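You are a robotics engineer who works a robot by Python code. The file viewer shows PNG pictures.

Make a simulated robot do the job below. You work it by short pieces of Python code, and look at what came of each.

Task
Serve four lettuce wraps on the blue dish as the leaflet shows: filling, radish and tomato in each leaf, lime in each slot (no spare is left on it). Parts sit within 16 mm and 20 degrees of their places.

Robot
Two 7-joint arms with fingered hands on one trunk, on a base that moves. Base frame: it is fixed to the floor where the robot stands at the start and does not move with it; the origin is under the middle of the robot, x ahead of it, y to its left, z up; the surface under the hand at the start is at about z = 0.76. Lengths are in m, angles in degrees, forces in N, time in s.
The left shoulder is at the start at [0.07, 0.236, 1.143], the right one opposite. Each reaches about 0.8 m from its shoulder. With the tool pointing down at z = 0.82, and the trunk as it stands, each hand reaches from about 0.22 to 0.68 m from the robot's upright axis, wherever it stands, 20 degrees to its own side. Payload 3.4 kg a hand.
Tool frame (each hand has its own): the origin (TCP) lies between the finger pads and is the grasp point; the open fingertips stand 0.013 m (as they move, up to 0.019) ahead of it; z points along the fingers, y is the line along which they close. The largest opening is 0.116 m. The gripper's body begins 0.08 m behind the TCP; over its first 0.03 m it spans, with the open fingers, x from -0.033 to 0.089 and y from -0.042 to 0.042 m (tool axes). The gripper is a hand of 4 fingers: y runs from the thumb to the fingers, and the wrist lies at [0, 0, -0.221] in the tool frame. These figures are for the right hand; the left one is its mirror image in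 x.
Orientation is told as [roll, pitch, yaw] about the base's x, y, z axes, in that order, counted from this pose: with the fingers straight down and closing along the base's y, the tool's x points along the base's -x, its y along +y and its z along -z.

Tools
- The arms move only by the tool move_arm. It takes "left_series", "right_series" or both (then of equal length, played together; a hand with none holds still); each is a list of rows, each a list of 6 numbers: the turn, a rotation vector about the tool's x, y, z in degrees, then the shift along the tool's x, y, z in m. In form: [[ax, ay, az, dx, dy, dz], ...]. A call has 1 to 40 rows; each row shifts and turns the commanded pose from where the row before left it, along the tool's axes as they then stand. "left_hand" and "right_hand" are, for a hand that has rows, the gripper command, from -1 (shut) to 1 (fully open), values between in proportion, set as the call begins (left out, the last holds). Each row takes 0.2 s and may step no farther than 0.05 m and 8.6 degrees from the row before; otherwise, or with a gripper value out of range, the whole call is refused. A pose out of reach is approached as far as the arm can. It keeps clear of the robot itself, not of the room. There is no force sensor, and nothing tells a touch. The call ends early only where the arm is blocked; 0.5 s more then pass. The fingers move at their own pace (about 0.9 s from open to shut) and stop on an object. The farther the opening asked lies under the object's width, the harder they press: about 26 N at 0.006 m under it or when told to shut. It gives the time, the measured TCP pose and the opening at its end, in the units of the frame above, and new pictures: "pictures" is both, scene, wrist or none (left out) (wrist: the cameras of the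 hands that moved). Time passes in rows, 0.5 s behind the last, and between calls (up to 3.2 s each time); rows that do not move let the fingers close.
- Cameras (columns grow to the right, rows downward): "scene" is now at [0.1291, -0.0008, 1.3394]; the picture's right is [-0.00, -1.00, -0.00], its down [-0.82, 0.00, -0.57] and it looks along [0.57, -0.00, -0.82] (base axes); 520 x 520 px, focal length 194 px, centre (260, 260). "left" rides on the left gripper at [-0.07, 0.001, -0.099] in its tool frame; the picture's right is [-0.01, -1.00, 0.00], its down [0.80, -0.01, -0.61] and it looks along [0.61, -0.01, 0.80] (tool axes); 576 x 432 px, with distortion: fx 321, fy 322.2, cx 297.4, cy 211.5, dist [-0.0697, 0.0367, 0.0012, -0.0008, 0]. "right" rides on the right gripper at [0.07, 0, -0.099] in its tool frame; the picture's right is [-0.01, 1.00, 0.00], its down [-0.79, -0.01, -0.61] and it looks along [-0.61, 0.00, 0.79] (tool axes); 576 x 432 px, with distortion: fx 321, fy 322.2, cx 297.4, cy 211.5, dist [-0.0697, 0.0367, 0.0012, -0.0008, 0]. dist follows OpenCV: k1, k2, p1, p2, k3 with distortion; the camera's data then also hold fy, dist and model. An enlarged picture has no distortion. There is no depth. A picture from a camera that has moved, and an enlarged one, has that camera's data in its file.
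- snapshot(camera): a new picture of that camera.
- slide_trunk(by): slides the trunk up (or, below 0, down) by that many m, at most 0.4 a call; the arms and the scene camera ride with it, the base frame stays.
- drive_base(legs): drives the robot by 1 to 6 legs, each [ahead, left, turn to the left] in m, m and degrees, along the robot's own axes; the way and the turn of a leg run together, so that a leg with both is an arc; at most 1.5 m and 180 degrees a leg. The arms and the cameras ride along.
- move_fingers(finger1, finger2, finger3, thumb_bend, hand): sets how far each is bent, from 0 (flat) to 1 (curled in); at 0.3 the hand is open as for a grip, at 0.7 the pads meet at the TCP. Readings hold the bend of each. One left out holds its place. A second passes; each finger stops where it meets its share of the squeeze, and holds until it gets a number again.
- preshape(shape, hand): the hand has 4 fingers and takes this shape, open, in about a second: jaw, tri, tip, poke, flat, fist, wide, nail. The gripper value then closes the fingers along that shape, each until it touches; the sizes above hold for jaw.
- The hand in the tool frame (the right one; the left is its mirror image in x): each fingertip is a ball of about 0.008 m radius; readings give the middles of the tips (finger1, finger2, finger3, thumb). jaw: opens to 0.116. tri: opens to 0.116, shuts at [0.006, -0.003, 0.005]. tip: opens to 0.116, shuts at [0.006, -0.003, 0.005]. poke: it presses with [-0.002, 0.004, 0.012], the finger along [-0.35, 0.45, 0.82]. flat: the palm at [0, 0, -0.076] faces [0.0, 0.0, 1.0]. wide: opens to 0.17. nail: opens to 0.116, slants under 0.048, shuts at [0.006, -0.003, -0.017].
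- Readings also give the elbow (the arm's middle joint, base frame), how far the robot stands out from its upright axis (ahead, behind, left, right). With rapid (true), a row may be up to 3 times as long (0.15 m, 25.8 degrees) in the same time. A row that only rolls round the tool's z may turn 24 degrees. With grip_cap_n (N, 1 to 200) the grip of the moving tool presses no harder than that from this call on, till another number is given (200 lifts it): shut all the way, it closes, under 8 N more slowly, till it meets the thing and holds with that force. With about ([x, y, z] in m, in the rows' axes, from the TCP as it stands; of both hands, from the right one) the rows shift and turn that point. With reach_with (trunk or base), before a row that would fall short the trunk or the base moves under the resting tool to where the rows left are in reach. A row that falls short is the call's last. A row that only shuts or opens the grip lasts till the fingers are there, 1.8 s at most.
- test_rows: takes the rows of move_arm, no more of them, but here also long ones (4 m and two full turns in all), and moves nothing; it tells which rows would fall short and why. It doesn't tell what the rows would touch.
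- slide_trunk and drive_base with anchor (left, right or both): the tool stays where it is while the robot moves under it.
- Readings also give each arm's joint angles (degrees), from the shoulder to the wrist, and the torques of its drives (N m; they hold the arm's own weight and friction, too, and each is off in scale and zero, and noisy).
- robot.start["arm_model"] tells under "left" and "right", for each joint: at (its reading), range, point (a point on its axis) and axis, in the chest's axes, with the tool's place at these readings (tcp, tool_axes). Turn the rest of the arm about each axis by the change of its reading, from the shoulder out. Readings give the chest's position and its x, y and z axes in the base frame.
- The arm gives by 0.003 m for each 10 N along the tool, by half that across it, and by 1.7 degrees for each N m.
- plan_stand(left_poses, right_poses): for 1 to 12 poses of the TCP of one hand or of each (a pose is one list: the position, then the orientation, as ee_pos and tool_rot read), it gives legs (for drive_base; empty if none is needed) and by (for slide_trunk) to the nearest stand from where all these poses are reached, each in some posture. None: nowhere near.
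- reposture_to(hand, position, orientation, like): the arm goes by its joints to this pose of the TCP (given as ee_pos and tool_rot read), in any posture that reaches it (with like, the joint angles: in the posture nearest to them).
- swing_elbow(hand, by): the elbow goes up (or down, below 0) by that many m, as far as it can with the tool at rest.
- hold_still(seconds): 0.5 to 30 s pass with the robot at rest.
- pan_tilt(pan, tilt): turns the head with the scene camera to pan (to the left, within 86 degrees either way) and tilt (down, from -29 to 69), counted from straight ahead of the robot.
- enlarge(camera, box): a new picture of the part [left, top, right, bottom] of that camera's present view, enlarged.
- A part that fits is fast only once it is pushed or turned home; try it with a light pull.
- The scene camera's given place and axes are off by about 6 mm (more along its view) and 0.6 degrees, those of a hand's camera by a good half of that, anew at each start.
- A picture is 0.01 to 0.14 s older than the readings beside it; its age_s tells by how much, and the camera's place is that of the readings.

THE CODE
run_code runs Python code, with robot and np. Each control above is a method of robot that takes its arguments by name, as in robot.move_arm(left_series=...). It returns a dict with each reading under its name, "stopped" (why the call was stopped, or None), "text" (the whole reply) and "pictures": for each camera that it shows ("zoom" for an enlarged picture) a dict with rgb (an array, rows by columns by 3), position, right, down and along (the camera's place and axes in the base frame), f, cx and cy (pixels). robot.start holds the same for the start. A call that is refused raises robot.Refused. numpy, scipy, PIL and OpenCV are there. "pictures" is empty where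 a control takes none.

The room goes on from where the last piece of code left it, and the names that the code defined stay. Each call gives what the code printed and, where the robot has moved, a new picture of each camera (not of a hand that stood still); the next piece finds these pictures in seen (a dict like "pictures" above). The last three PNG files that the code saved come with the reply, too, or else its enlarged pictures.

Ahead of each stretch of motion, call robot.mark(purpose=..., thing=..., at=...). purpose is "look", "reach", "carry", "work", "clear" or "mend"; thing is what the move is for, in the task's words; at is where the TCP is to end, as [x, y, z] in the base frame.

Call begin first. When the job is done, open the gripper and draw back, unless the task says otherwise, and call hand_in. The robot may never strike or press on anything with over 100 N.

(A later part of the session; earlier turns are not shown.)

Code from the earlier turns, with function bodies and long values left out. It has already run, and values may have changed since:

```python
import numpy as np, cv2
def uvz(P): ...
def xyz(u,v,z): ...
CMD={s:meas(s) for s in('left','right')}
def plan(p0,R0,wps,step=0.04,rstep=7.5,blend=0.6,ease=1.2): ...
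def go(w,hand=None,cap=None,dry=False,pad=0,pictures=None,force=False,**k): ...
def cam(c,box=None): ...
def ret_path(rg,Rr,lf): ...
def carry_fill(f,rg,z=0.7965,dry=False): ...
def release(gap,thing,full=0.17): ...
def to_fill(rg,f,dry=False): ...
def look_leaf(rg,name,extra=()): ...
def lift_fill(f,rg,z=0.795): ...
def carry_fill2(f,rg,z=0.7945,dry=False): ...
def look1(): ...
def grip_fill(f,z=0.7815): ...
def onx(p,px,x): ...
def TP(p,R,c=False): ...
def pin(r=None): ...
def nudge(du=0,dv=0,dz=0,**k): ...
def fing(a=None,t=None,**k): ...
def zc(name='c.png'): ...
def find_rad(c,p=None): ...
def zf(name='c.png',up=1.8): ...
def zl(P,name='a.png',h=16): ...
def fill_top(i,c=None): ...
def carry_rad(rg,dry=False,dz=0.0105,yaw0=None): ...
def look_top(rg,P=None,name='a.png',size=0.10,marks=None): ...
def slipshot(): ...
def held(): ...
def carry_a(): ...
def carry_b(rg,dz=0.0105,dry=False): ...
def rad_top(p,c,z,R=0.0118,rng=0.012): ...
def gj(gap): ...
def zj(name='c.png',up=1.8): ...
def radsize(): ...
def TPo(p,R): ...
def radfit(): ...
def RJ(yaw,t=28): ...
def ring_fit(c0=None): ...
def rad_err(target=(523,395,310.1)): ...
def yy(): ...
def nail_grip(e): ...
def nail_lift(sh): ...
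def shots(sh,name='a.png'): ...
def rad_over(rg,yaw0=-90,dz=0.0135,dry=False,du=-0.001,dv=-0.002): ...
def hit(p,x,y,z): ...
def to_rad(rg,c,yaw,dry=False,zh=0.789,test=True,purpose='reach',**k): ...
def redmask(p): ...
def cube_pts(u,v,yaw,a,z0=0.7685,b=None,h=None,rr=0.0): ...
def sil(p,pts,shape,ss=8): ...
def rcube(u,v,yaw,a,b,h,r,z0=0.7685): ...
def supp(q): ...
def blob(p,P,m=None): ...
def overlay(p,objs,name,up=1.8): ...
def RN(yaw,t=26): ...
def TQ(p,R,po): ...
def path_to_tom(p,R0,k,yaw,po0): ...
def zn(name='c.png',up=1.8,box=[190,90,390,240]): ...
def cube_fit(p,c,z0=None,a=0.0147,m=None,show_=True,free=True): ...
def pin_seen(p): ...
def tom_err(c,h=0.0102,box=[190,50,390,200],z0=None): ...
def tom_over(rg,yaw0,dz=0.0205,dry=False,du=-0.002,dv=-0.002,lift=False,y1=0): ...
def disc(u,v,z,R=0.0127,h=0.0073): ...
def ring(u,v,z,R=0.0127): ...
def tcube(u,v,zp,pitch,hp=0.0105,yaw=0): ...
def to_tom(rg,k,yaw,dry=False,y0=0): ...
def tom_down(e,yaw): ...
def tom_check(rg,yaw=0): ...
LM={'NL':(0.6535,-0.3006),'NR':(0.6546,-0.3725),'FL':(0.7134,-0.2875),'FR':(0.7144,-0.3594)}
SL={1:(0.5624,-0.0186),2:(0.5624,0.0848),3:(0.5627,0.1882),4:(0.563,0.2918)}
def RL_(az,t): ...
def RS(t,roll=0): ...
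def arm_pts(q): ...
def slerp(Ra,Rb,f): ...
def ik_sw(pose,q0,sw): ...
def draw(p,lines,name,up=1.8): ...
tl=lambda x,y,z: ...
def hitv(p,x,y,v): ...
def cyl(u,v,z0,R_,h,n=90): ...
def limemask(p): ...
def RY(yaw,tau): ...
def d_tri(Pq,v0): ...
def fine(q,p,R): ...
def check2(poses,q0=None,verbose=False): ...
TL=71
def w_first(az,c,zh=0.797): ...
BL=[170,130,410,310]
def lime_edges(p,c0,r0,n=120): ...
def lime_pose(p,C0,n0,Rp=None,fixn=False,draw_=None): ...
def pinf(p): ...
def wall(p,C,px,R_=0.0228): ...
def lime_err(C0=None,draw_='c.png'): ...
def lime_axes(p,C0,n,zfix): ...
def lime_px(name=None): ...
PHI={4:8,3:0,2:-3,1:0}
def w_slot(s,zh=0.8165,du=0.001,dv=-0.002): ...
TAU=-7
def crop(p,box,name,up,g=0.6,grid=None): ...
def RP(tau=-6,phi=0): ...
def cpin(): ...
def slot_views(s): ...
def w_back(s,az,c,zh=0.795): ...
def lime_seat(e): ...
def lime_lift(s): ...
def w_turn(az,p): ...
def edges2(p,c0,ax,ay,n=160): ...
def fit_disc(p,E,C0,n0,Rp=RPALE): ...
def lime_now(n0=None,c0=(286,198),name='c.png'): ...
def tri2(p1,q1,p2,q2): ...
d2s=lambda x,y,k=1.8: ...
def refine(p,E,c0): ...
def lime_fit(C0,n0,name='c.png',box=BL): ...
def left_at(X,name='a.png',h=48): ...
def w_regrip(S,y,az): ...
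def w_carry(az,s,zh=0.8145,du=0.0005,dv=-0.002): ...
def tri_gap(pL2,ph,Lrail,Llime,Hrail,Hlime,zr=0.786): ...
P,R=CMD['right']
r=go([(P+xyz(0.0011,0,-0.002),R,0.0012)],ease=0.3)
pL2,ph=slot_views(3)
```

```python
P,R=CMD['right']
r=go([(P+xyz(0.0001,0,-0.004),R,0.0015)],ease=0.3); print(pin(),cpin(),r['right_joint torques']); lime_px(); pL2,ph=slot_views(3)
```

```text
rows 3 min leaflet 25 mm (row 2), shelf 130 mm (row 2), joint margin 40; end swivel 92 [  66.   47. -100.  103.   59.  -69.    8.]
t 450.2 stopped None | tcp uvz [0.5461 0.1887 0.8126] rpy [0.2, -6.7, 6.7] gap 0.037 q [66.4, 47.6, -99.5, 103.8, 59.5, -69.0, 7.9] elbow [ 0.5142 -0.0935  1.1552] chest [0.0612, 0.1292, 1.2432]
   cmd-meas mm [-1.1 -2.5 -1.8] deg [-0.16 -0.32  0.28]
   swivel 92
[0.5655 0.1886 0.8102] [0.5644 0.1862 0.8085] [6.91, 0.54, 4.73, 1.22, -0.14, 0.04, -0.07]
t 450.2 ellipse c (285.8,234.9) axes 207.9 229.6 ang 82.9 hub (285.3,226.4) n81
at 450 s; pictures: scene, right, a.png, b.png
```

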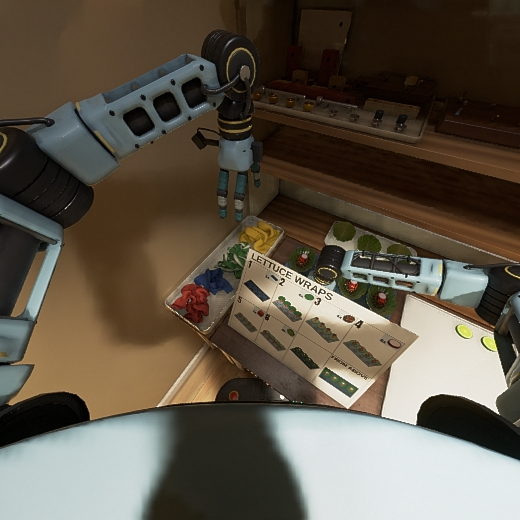

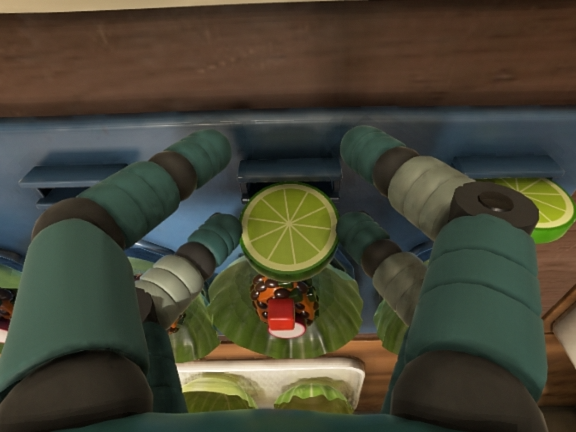

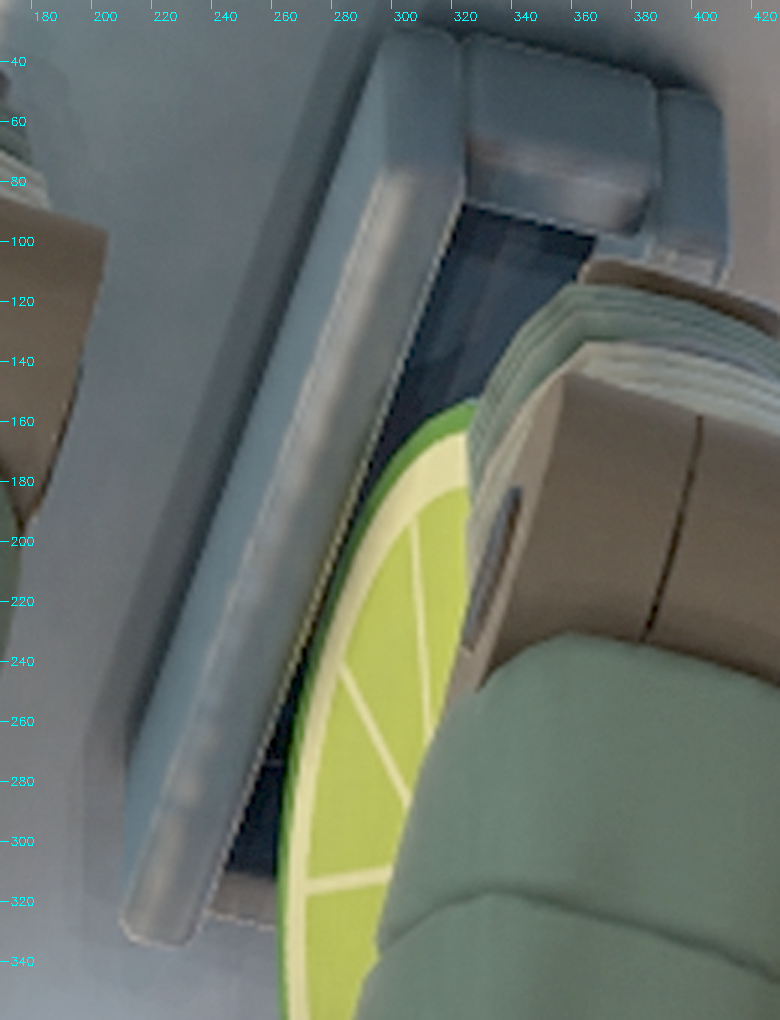

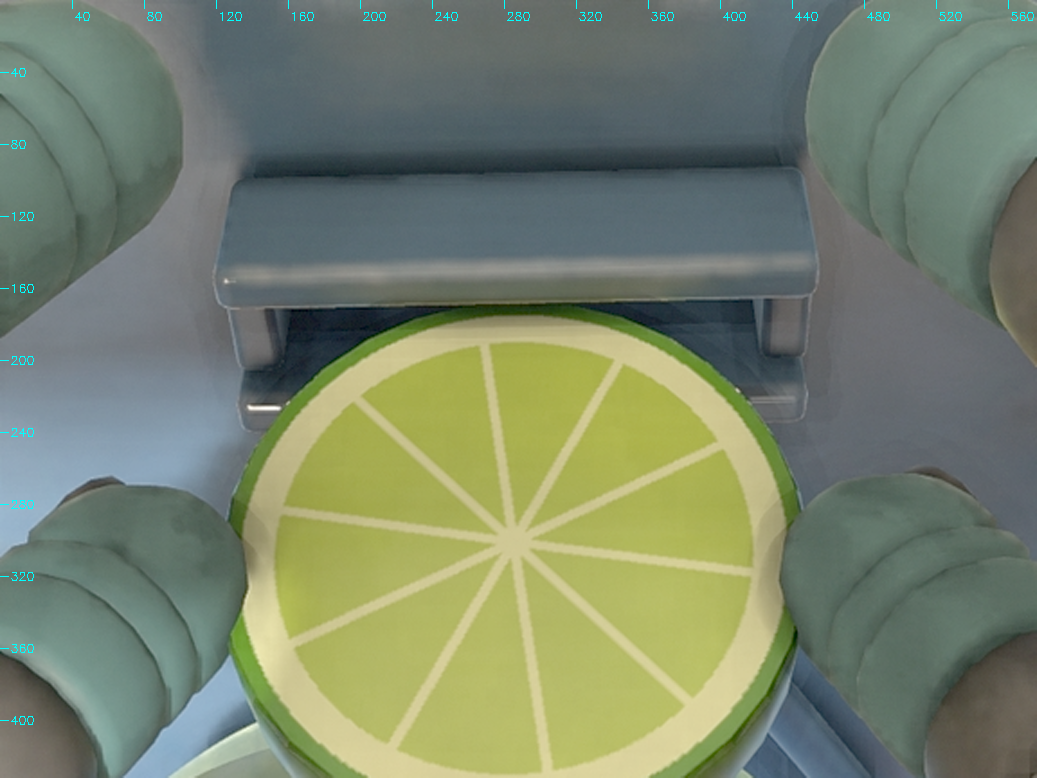

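```python
P,R=CMD['right']
r=go([(P+xyz(-0.0002,0,-0.0052),R,0.002)],ease=0.3); print(pin(),cpin(),r['right_joint torques']); lime_px(); pL2,ph=slot_views(3)
```

```text
rows 3 min leaflet 24 mm (row 2), shelf 130 mm (row 0), joint margin 41; end swivel 92 [  66.   47. -100.  103.   58.  -68.    8.]
t 451.0 stopped None | tcp uvz [0.5462 0.1882 0.8081] rpy [0.2, -6.6, 6.6] gap 0.0374 q [65.9, 47.3, -99.7, 103.2, 59.1, -68.6, 8.0] elbow [ 0.5139 -0.0901  1.1549] chest [0.0607, 0.1291, 1.2432]
   cmd-meas mm [-1.4 -2.  -2.5] deg [-0.15 -0.42  0.38]
   swivel 92
[0.5656 0.1881 0.8057] [0.5642 0.1862 0.8033] [6.28, 0.83, 4.13, 0.8, -0.19, 0.08, -0.08]
t 451.0 ellipse c (285.8,235.8) axes 209.3 230.2 ang 82.6 hub (285.5,226.6) n76
at 451 s; pictures: scene, right, a.png, b.png
```

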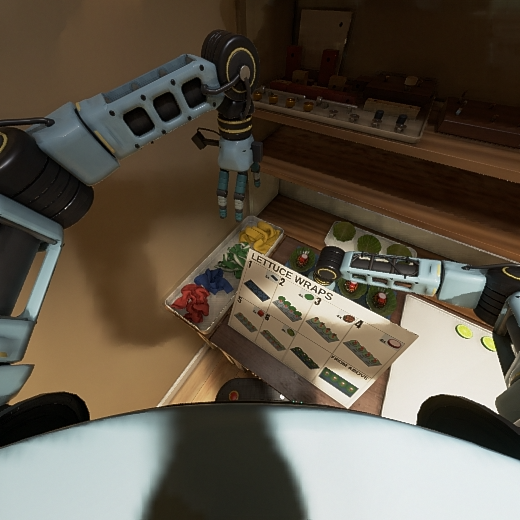

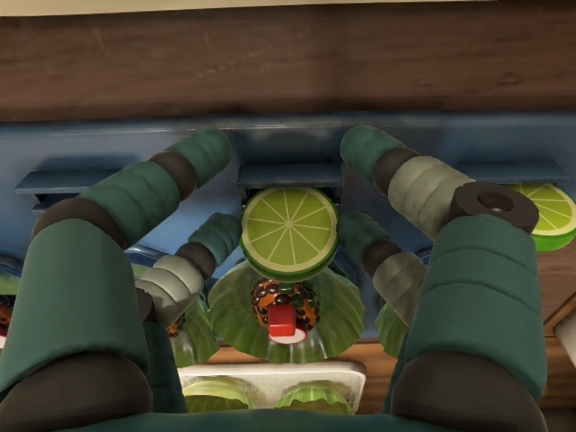

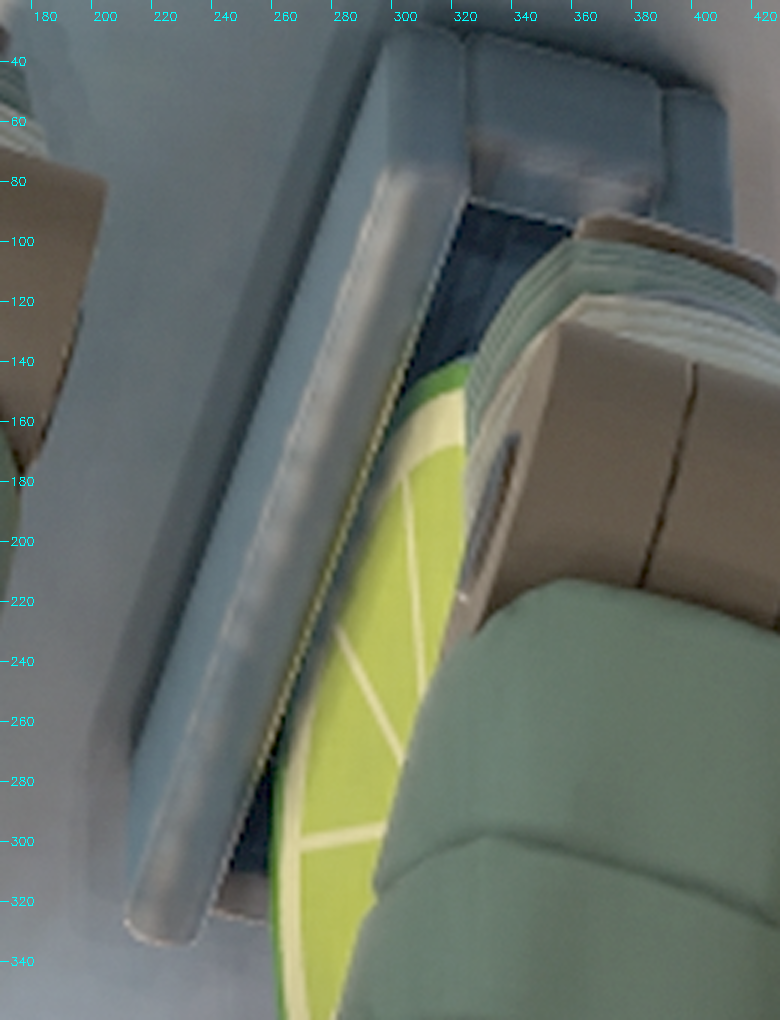

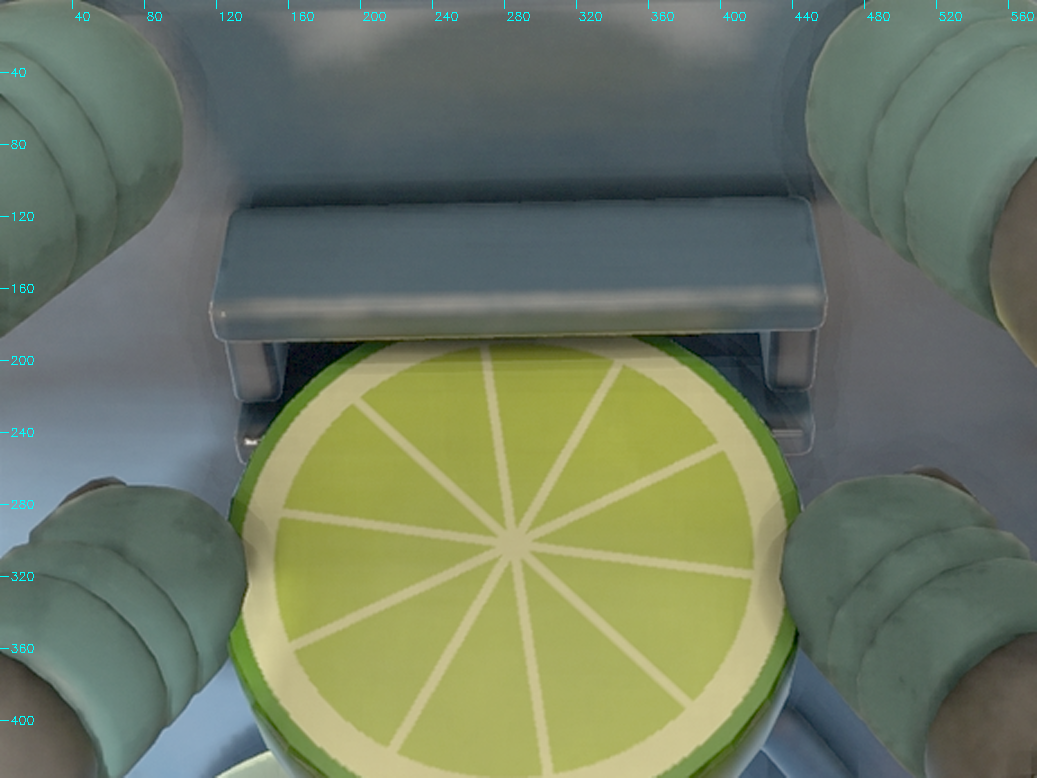

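```python
r=nudge(-0.0002,0,-0.0012); print(pin()); lime_px()
r=release(0.054,'lime slice',0.116); pL2,ph=slot_views(3)
p=cam('right',BL); 
try:
    C,n,info=lime_pose(p,pinf(p)+xyz(-0.003,0,-0.007),xyz(-1,0,0.1)); print(uvz(C),uvz(n),info)
except Exception as ex: print(ex)
```

```text
rows 1 min leaflet 24 mm (row 0), shelf 130 mm (row 0), joint margin 42; end swivel 92 [  65.   47. -100.  102.   58.  -68.    8.]
t 451.4 stopped None | tcp uvz [0.5461 0.187  0.8067] rpy [0.3, -6.7, 6.6] gap 0.0375 q [65.8, 47.3, -99.7, 103.2, 58.9, -68.5, 8.1] elbow [ 0.5164 -0.0915  1.1543] chest [0.0604, 0.1278, 1.2416]
   cmd-meas mm [-1.5 -0.8 -2.3] deg [-0.26 -0.33  0.36]
   swivel 92
[0.5655 0.1869 0.8043]
t 451.4 ellipse c (286.3,237.0) axes 207.7 230.5 ang 82.9 hub (286.3,227.1) n72
rows 1 min leaflet 24 mm (row 0), shelf 130 mm (row 0), joint margin 42; end swivel 92 [  66.   47. -100.  102.   59.  -68.    8.]
t 452.6 stopped None | tcp uvz [0.5459 0.1873 0.8063] rpy [0.2, -6.7, 6.6] gap 0.0529 q [65.7, 47.3, -99.7, 103.0, 58.9, -68.3, 8.0] elbow [ 0.5164 -0.0915  1.1543] chest [0.0609, 0.1279, 1.2416]
   cmd-meas mm [-1.3 -1.1 -1.9] deg [-0.16 -0.32  0.38]
   swivel 92
[0.5562 0.187  0.7972] [-1.     -0.0005  0.0032] (51, 0.016)
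at 453 s; pictures: scene, right, a.png, b.png
```

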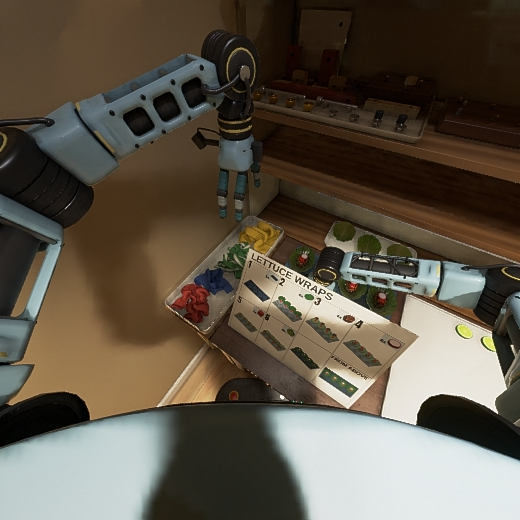

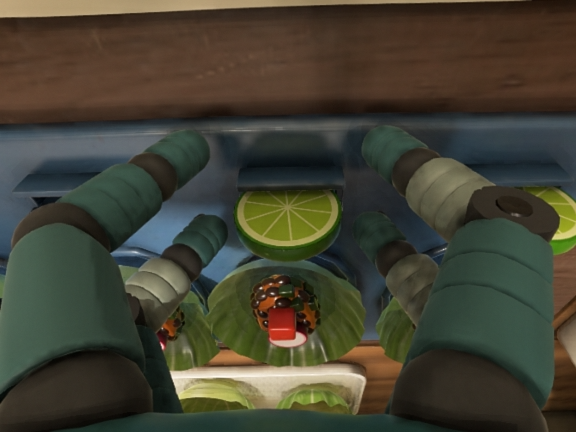

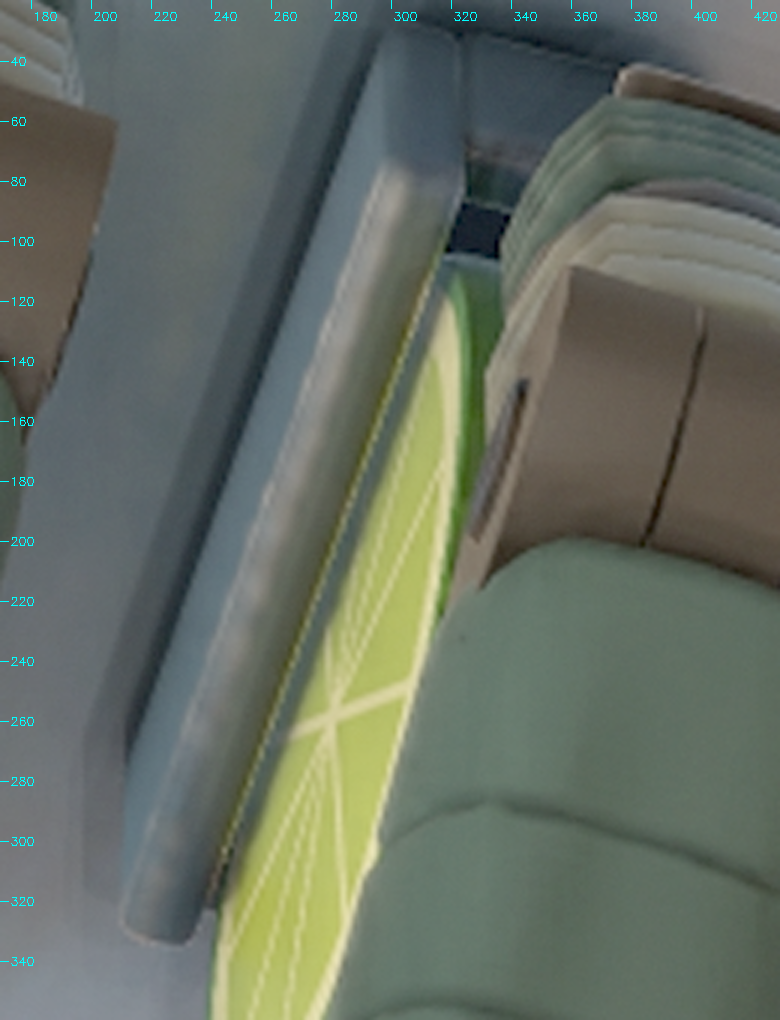

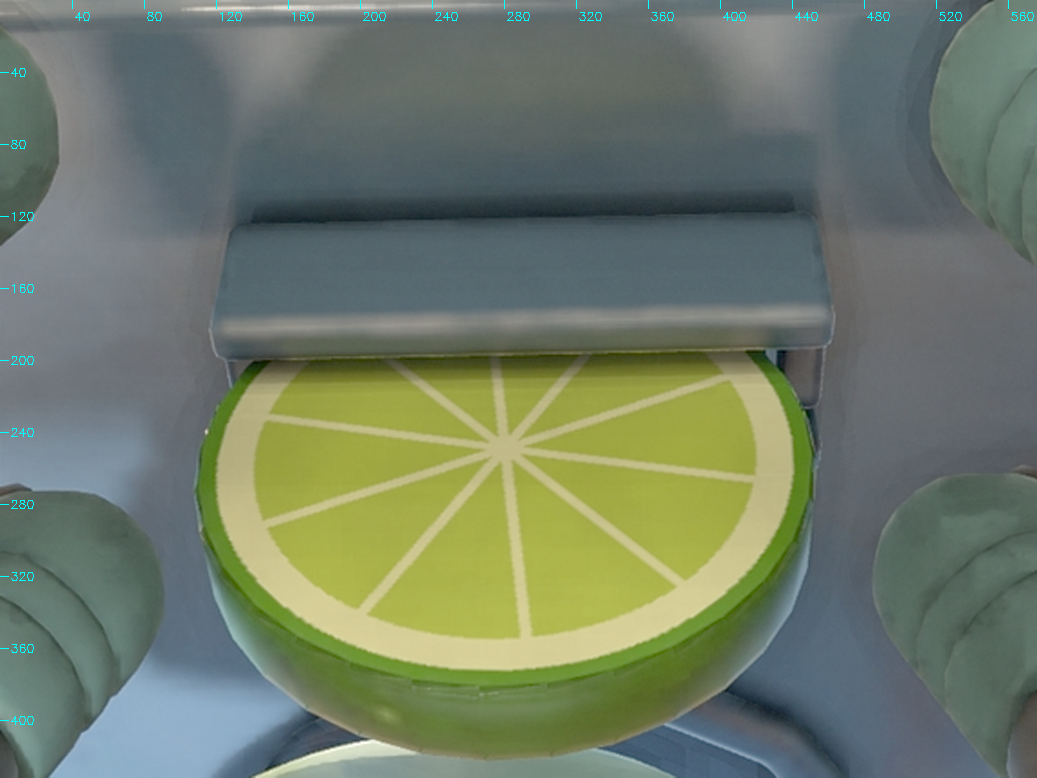

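```python
c=LM['FL']
for az in (-22,-26,-30):
    w=w_back(3,az,(c[0]+0.001,c[1]-0.001),0.792); ps=plan(*CMD['right'],w,rstep=8.2,blend=0.45,step=0.045); print(az); q=check2(ps)
    print('   max u of tips',max(uvz(P_+R_@np.array([sx*0.019,sy*0.035,0.0046]))[0]+0.008 for P_,R_ in ps for sx in (-1,1) for sy in (-1,1)))
    w2=w_turn(az,(c[0],c[1],0.79))+w_slot(2,zh=0.8155,du=0.0015); ps2=plan(*ps[-1],w2,rstep=8.2,blend=0.45,ease=1.5); q2=check2(ps2,q)
    check2(plan(*ps2[-1],[TP((SL[2][0]+0.0015,SL[2][1]-0.002,0.802),RP(TAU,PHI[2]))]),q2)
```

```text
-22
rows 30 leaflet 17(r0) brace 37(r5) floor 20(r29) shelf 59 margin 25 maxdq 8 [  46.   79. -122.   82.  -23.  -64. -105.] sw 157
   max u of tips 0.7469819691517605
rows 29 leaflet 20(r28) brace 12(r26) floor 26(r0) shelf 45 margin 26 maxdq 8 [  65.   66. -101.  116.   56.  -68.    2.] sw 98
rows 2 leaflet 18(r1) brace 14(r1) floor 107(r1) shelf 139 margin 29 maxdq 1 [  63.   65. -102.  114.   55.  -66.    3.] sw 98
-26
rows 30 leaflet 17(r0) brace 37(r5) floor 20(r29) shelf 57 margin 26 maxdq 8 [  48.   78. -121.   82.  -18.  -66. -107.] sw 154
   max u of tips 0.7488625014554643
rows 28 leaflet 20(r27) brace 12(r25) floor 26(r0) shelf 42 margin 26 maxdq 8 [  65.   66. -101.  116.   56.  -68.    2.] sw 97
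rows 2 leaflet 18(r1) brace 14(r1) floor 107(r1) shelf 139 margin 29 maxdq 1 [  63.   65. -102.  114.   55.  -66.    3.] sw 98
-30
rows 29 leaflet 17(r0) brace 37(r5) floor 20(r28) shelf 54 margin 26 maxdq 8 [  49.   77. -121.   82.  -13.  -67. -109.] sw 151
   max u of tips 0.7506141111120783
rows 28 leaflet 20(r27) brace 12(r25) floor 26(r0) shelf 38 margin 26 maxdq 8 [  65.   66. -101.  116.   56.  -68.    2.] sw 97
rows 2 leaflet 18(r1) brace 14(r1) floor 107(r1) shelf 139 margin 29 maxdq 1 [  63.   65. -102.  114.   55.  -66.    3.] sw 98
at 453 s; pictures: none, as the robot has not moved
```

```python
AZ=-26; c=LM['FL']
w=w_back(3,AZ,(c[0]+0.001,c[1]-0.001),0.792)
robot.mark(purpose='reach',thing='lime slice',at=list(TP((*c,0.774),RY(AZ+180,TL))[0]))
r=go(w,rstep=8.2,blend=0.45,step=0.045); print(pin(),r['right_joint torques'])
e,C=lime_err(xyz(c[0]-0.003,c[1]+0.001,0.775)); left_at(xyz(0.58,0.24,0.8),h=80);
```

```text
rows 30 min leaflet 25 mm (row 0), shelf 73 mm (row 12), joint margin 26; end swivel 154 [  48.   78. -121.   82.  -18.  -66. -107.]
t 459.2 stopped None | tcp uvz [ 0.7154 -0.2885  0.8106] rpy [0.0, 70.8, 160.6] gap 0.0535 q [47.4, 78.2, -121.0, 82.9, -17.8, -65.9, -107.3] elbow [ 0.443  -0.2332  1.1736] chest [0.0603, 0.1272, 1.2391]
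   cmd-meas mm [ 0.7 -0.8  0.9] deg [-0.07 -0.19  0.4 ]
   swivel 154
[ 0.7137 -0.2877  0.7911] [2.8, 7.59, 1.55, -1.32, -0.3, -0.7, -0.07]
lime top [ 0.7108 -0.2866  0.7752] n [-0.0011 -0.0001  1.    ] (103, 0.017) top - pin mm [ -1.6   0.9 -16.2]
at 459 s; pictures: scene, right, c.png, a.png
```

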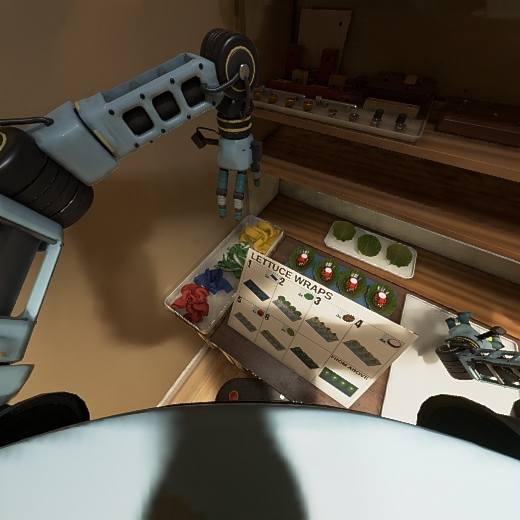

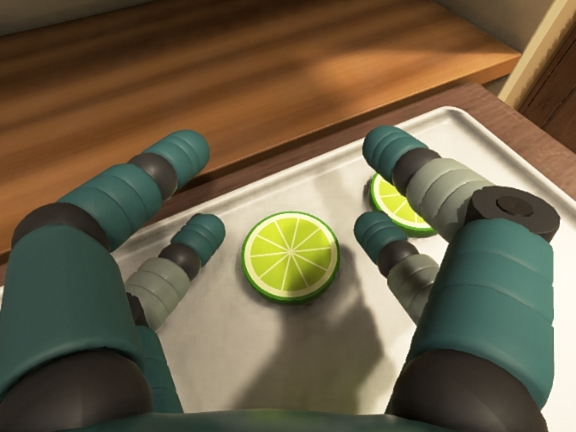

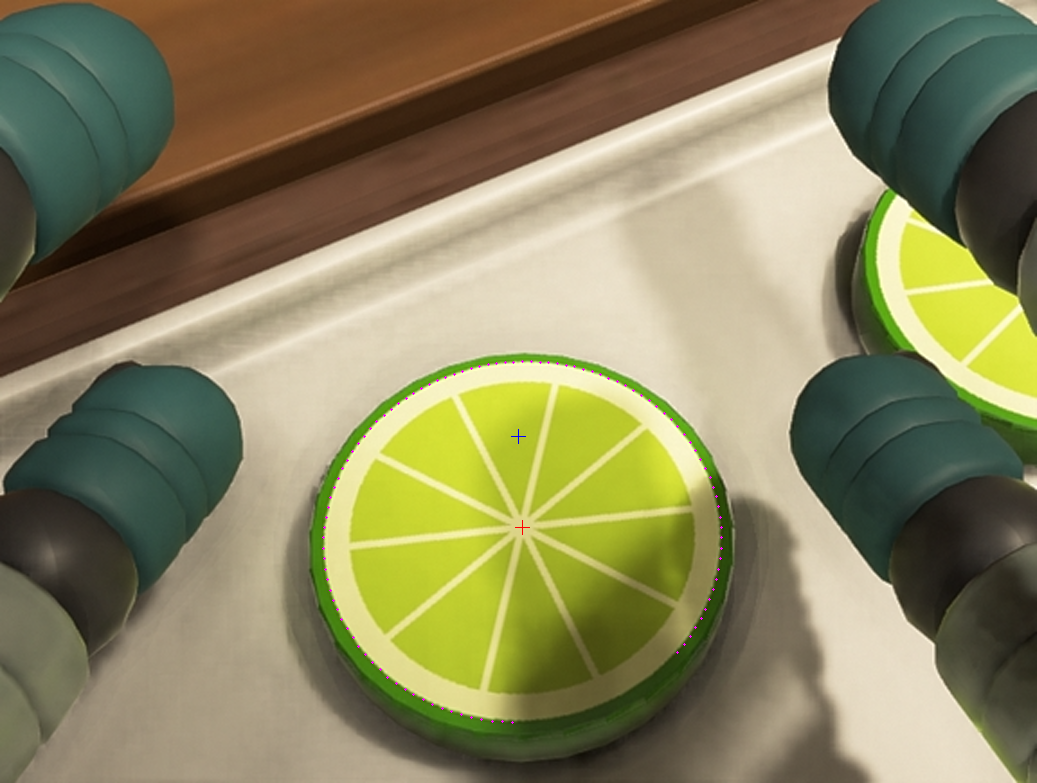

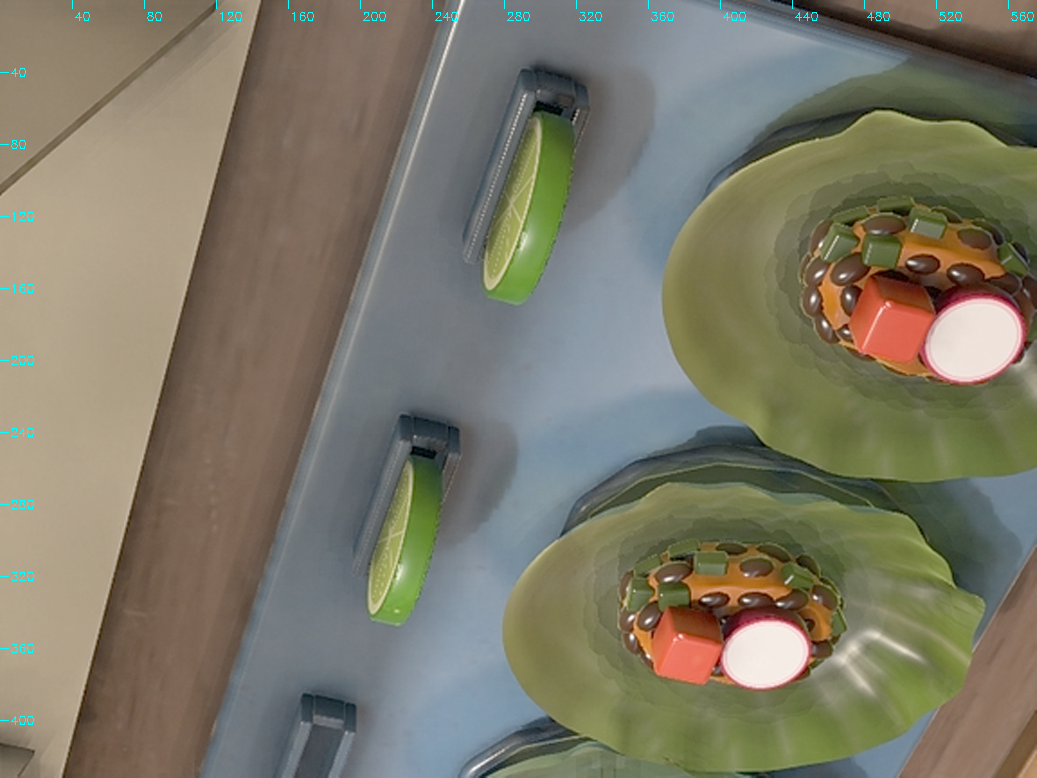

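```python
p=cam('right',BL); print('rim foot',hit(p,*d2s(330,322),0.768))
P,R=CMD['right']
r=go([(P+e+xyz(0,0,0.0004),R,0.006)],ease=0.7); print(pin(),r['right_joint torques']); e,C=lime_err(C)
e,C=lime_seat(e)
```

```text
rim foot [ 0.7503 -0.2791  0.768 ]
rows 4 min leaflet 145 mm (row 3), shelf 147 mm (row 0), joint margin 26; end swivel 156 [  46.   75. -121.   79.  -17.  -66. -105.]
t 460.6 stopped None | tcp uvz [ 0.7147 -0.2864  0.7943] rpy [0.0, 70.9, 160.7] gap 0.0535 q [45.2, 74.6, -121.2, 79.2, -17.0, -66.3, -105.0] elbow [ 0.4477 -0.227   1.1602] chest [0.0604, 0.1273, 1.2391]
   cmd-meas mm [-0.3 -2.   1.3] deg [-0.03 -0.09  0.3 ]
   swivel 156
[ 0.713  -0.2856  0.7748] [2.79, 7.51, 1.47, -1.26, -0.15, -0.6, -0.04]
lime top [ 0.7102 -0.2865  0.7749] n [0.0012 0.0004 1.    ] (120, 0.015) top - pin mm [ 0.  -0.8 -1. ]
rows 3 min leaflet 143 mm (row 2), shelf 161 mm (row 0), joint margin 26; end swivel 157 [  45.   74. -121.   78.  -17.  -66. -104.]
t 461.7 stopped None | tcp uvz [ 0.712  -0.2871  0.7921] rpy [-0.1, 71.2, 160.5] gap 0.0533 q [44.6, 73.9, -121.3, 78.2, -16.9, -66.5, -104.2] elbow [ 0.4482 -0.2219  1.1579] chest [0.0603, 0.1286, 1.2405]
   cmd-meas mm [ 1.7 -1.7 -0.3] deg [0.04 0.2  0.41]
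   swivel 157
[ 0.7104 -0.2863  0.7726] [1.43, 5.76, 0.57, -0.31, 0.33, 0.36, -0.01]
lime top [ 0.7099 -0.2868  0.7748] n [-0.0003  0.0003  1.    ] (120, 0.016) top - pin mm [1.4 0.1 1.4]
at 462 s; pictures: scene, right, c.png
```

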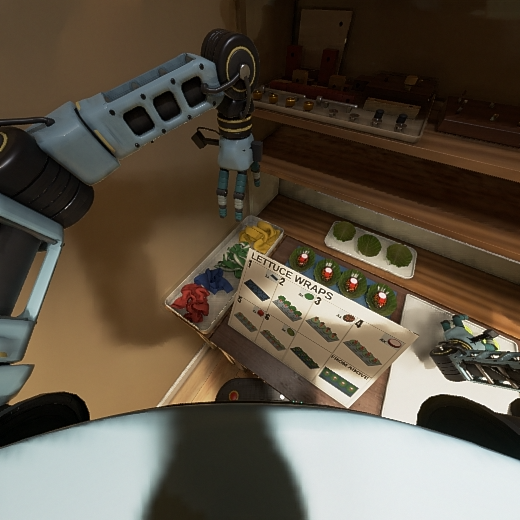

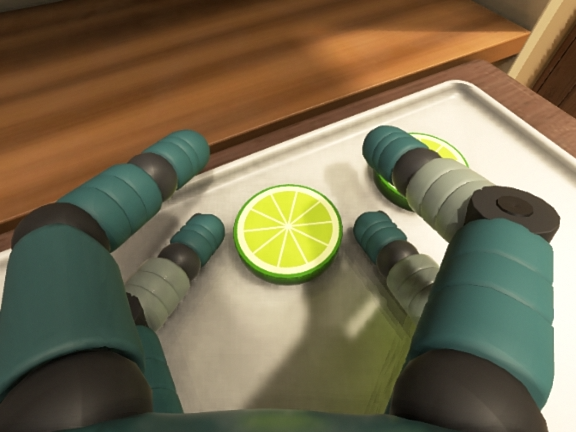

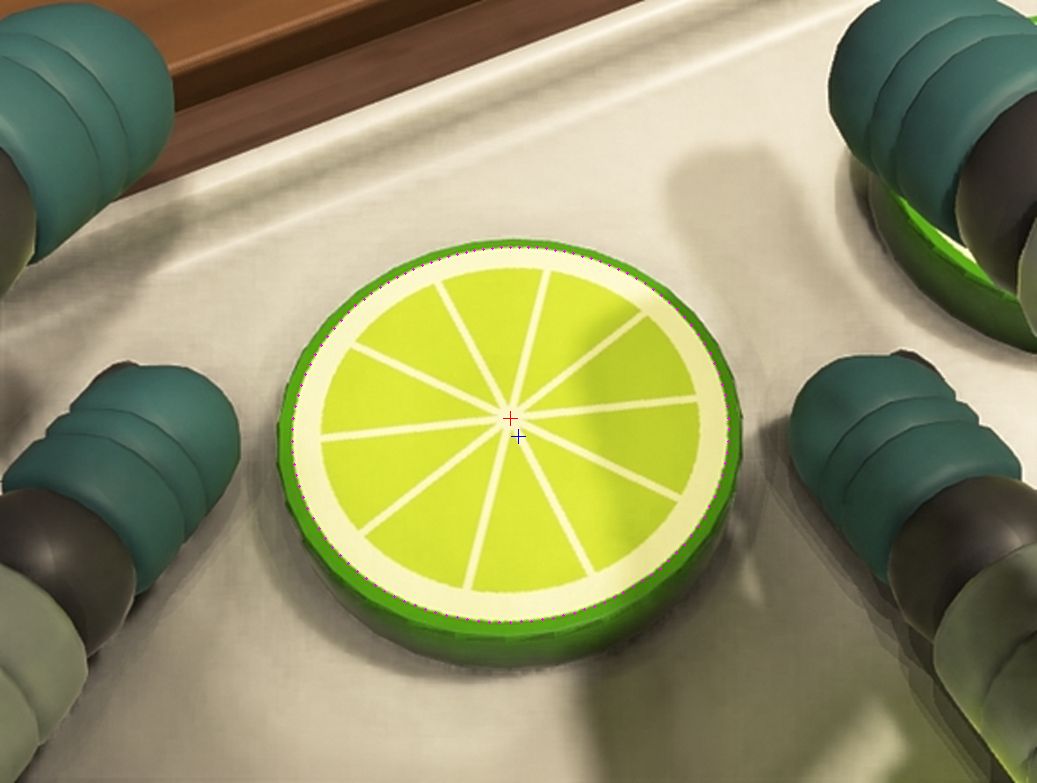

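```python
P,R=CMD['right']
r=go([(P+xyz(0.0003,0,0),R)],hand=gj(0.0465),cap=200,ease=0.01); print(pin(),r['right_joint torques'],r['right_fingertips']); lime_px()
lime_lift(2);
```

```text
rows 1 min leaflet 141 mm (row 0), shelf 164 mm (row 0), joint margin 26; end swivel 157 [  45.   74. -121.   77.  -17.  -66. -104.]
t 462.8 stopped None | tcp uvz [ 0.7108 -0.2875  0.7915] rpy [-0.1, 71.2, 160.5] gap 0.0462 q [44.5, 73.9, -121.3, 78.3, -16.9, -66.5, -104.2] elbow [ 0.4479 -0.2221  1.1616] chest [0.06, 0.1286, 1.2404]
   cmd-meas mm [ 3.3 -1.3  0.3] deg [0.04 0.2  0.41]
   swivel 157
[ 0.7092 -0.2867  0.772 ] [2.1, 6.56, 0.74, -0.04, 0.15, 0.36, -0.11] [[0.0196, 0.0308, 0.005], [-0.0192, 0.0303, 0.004], [-0.0183, -0.03, 0.0032], [0.0184, -0.0315, 0.0037]]
t 462.8 ellipse c (286.8,237.7) axes 207.4 237.2 ang 85.4 hub (285.2,229.2) n120
rows 6 min leaflet 142 mm (row 0), shelf 146 mm (row 5), joint margin 26; end swivel 154 [  47.   78. -121.   82.  -18.  -66. -107.]
t 464.8 stopped None | tcp uvz [ 0.713  -0.2864  0.8094] rpy [-0.2, 70.9, 160.5] gap 0.0372 q [46.7, 78.2, -120.4, 83.6, -17.9, -66.8, -107.4] elbow [ 0.442  -0.2348  1.1767] chest [0.0602, 0.1266, 1.2412]
   cmd-meas mm [ 1.  -2.4  0.4] deg [-0.09 -0.07  0.31]
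   swivel 153
[ 0.7113 -0.2856  0.7899] [[0.0182, 0.0267, 0.0053], [-0.0191, 0.0276, 0.0042], [-0.0187, -0.0291, 0.0053], [0.0178, -0.027, 0.0041]]
t 464.8 ellipse c (286.3,236.0) axes 205.0 234.8 ang 85.3 hub (284.0,227.4) n118
at 465 s; pictures: scene, right, c.png
```

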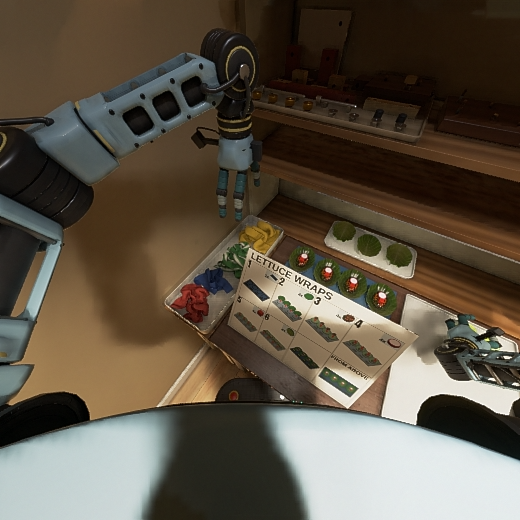

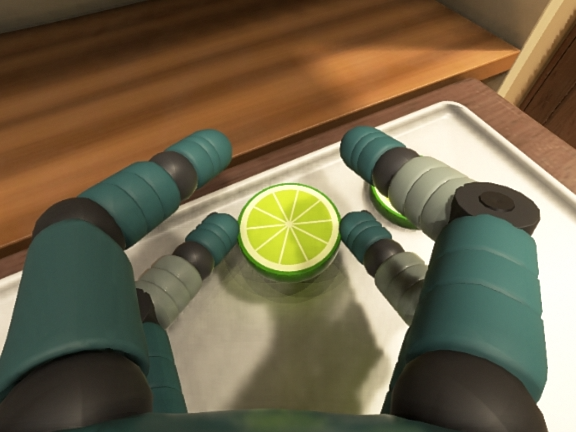

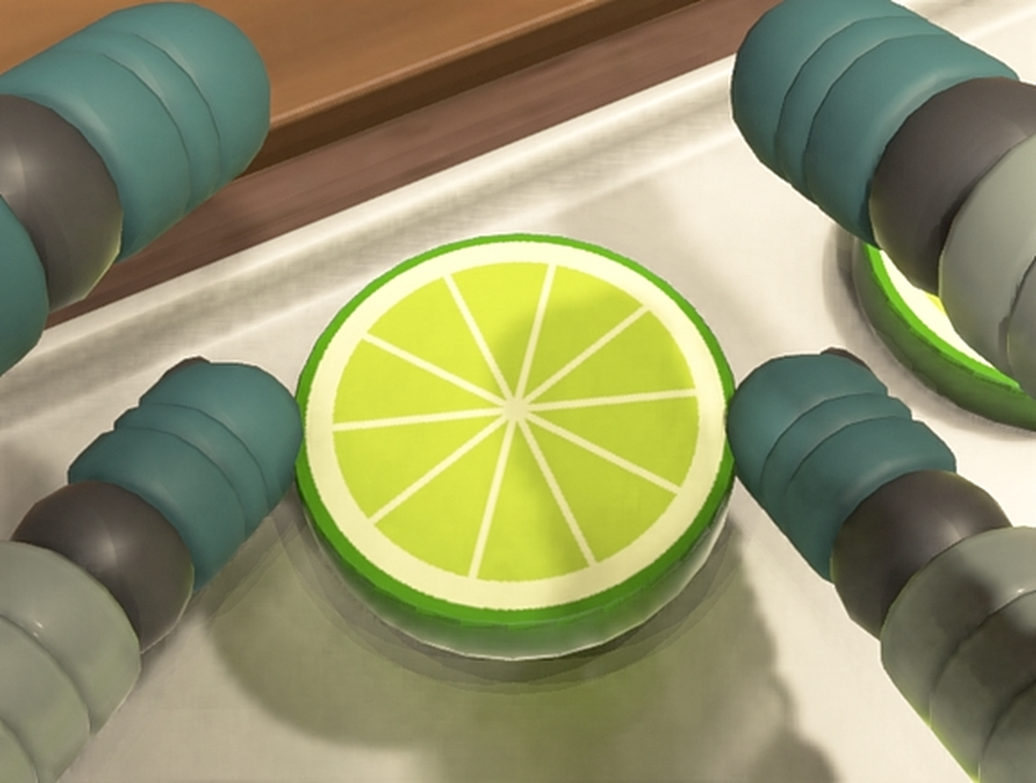

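```python
w=w_carry(AZ,2,zh=0.8145,du=0.002); check2(plan(*CMD['right'],w,rstep=8.2,blend=0.45,ease=1.5))
r=go(w,rstep=8.2,blend=0.45,ease=1.5); print(pin(),cpin(),r['right_fingertips']); lime_px(); pL2,ph=slot_views(2)
```

```text
rows 28 leaflet 21(r27) brace 12(r25) floor 25(r0) shelf 42 margin 27 maxdq 8 [  64.   66. -100.  116.   56.  -68.    2.] sw 97
rows 28 min leaflet 25 mm (row 27), shelf 59 mm (row 15), joint margin 27; end swivel 97 [  64.   66. -100.  116.   56.  -68.    2.]
t 470.9 stopped None | tcp uvz [0.5463 0.0864 0.8157] rpy [-2.8, -6.6, 7.5] gap 0.0374 q [64.3, 65.7, -100.6, 115.6, 56.5, -67.8, 2.4] elbow [ 0.492  -0.1737  1.1779] chest [0.0617, 0.1296, 1.2424]
   cmd-meas mm [-1.3 -3.7  1. ] deg [-0.17 -0.42  0.48]
   swivel 97
[0.5657 0.0863 0.8133] [0.5644 0.0828 0.8145] [[0.0182, 0.0267, 0.0053], [-0.0189, 0.0269, 0.0051], [-0.0192, -0.0272, 0.0047], [0.0178, -0.027, 0.0041]]
t 470.9 ellipse c (287.1,233.1) axes 206.4 229.6 ang 85.4 hub (286.6,224.1) n97
at 471 s; pictures: scene, right, a.png, b.png
```

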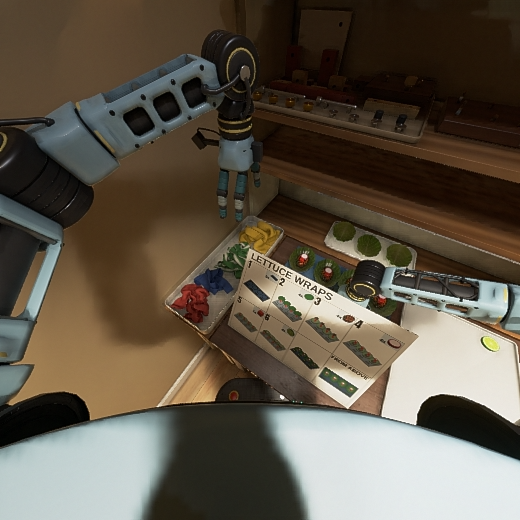

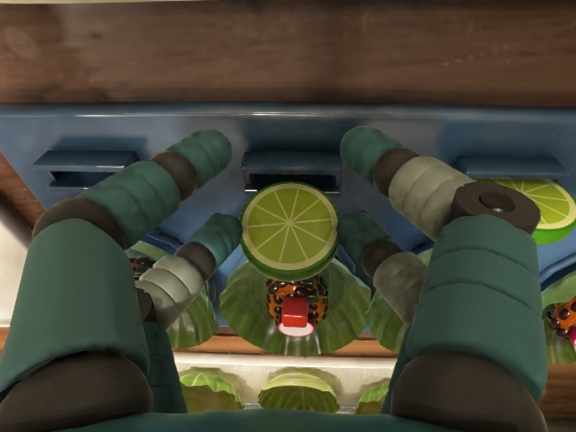

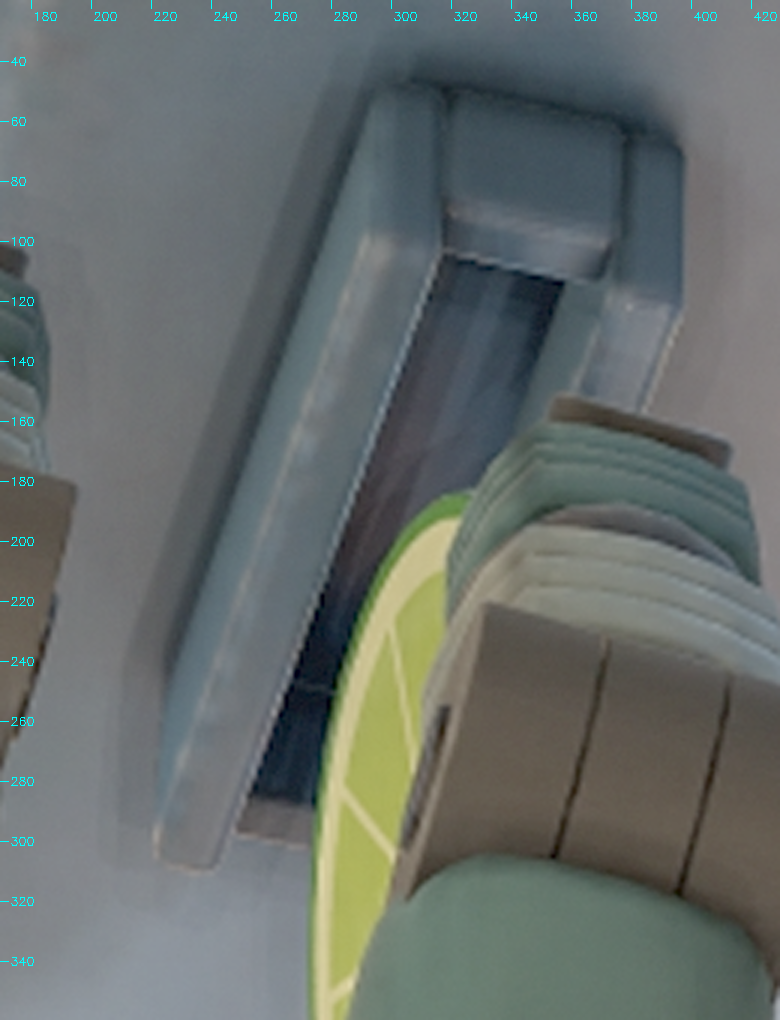

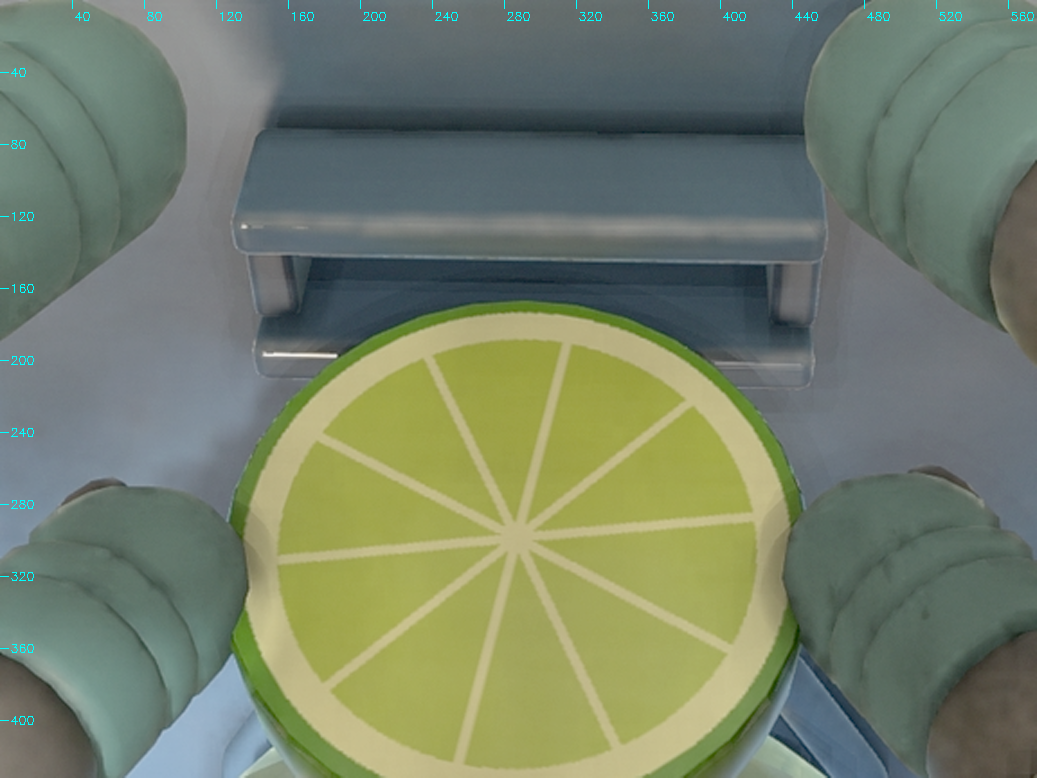

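```python
tri_gap(pL2,ph,[(428,296),(243,805)],[(383,560),(366,598),(351,640)],(522,258),(522,301));
```

```text
m1 2.23 s1 0.198 m2 3.71 s2 0.758 -> du 1.71 dz 2.64 rail [0.5569 0.085  0.786 ]
at 471 s; pictures: none, as the robot has not moved
```

```python
P,R=CMD['right']
r=go([(P+xyz(-0.0009,0,-0.0008),R,0.0008)],ease=0.3); print(pin(),cpin(),r['right_joint torques']); lime_px(); pL2,ph=slot_views(2)
```

```text
rows 2 min leaflet 24 mm (row 1), shelf 144 mm (row 0), joint margin 28; end swivel 98 [  64.   66. -101.  116.   56.  -68.    2.]
t 471.7 stopped None | tcp uvz [0.5443 0.0854 0.8168] rpy [-2.8, -6.6, 7.5] gap 0.0374 q [64.2, 65.9, -100.6, 116.0, 56.2, -67.9, 2.6] elbow [ 0.4917 -0.1739  1.1751] chest [0.0616, 0.1296, 1.2424]
   cmd-meas mm [-0.2 -2.7 -0.9] deg [-0.17 -0.42  0.48]
   swivel 97
[0.5637 0.0854 0.8144] [0.5635 0.0828 0.8137] [4.98, 2.77, 4.12, 1.22, -0.13, -0.13, -0.06]
t 471.7 ellipse c (287.1,233.0) axes 206.6 229.5 ang 85.1 hub (286.5,224.0) n69
at 472 s; pictures: scene, a.png, b.png
```

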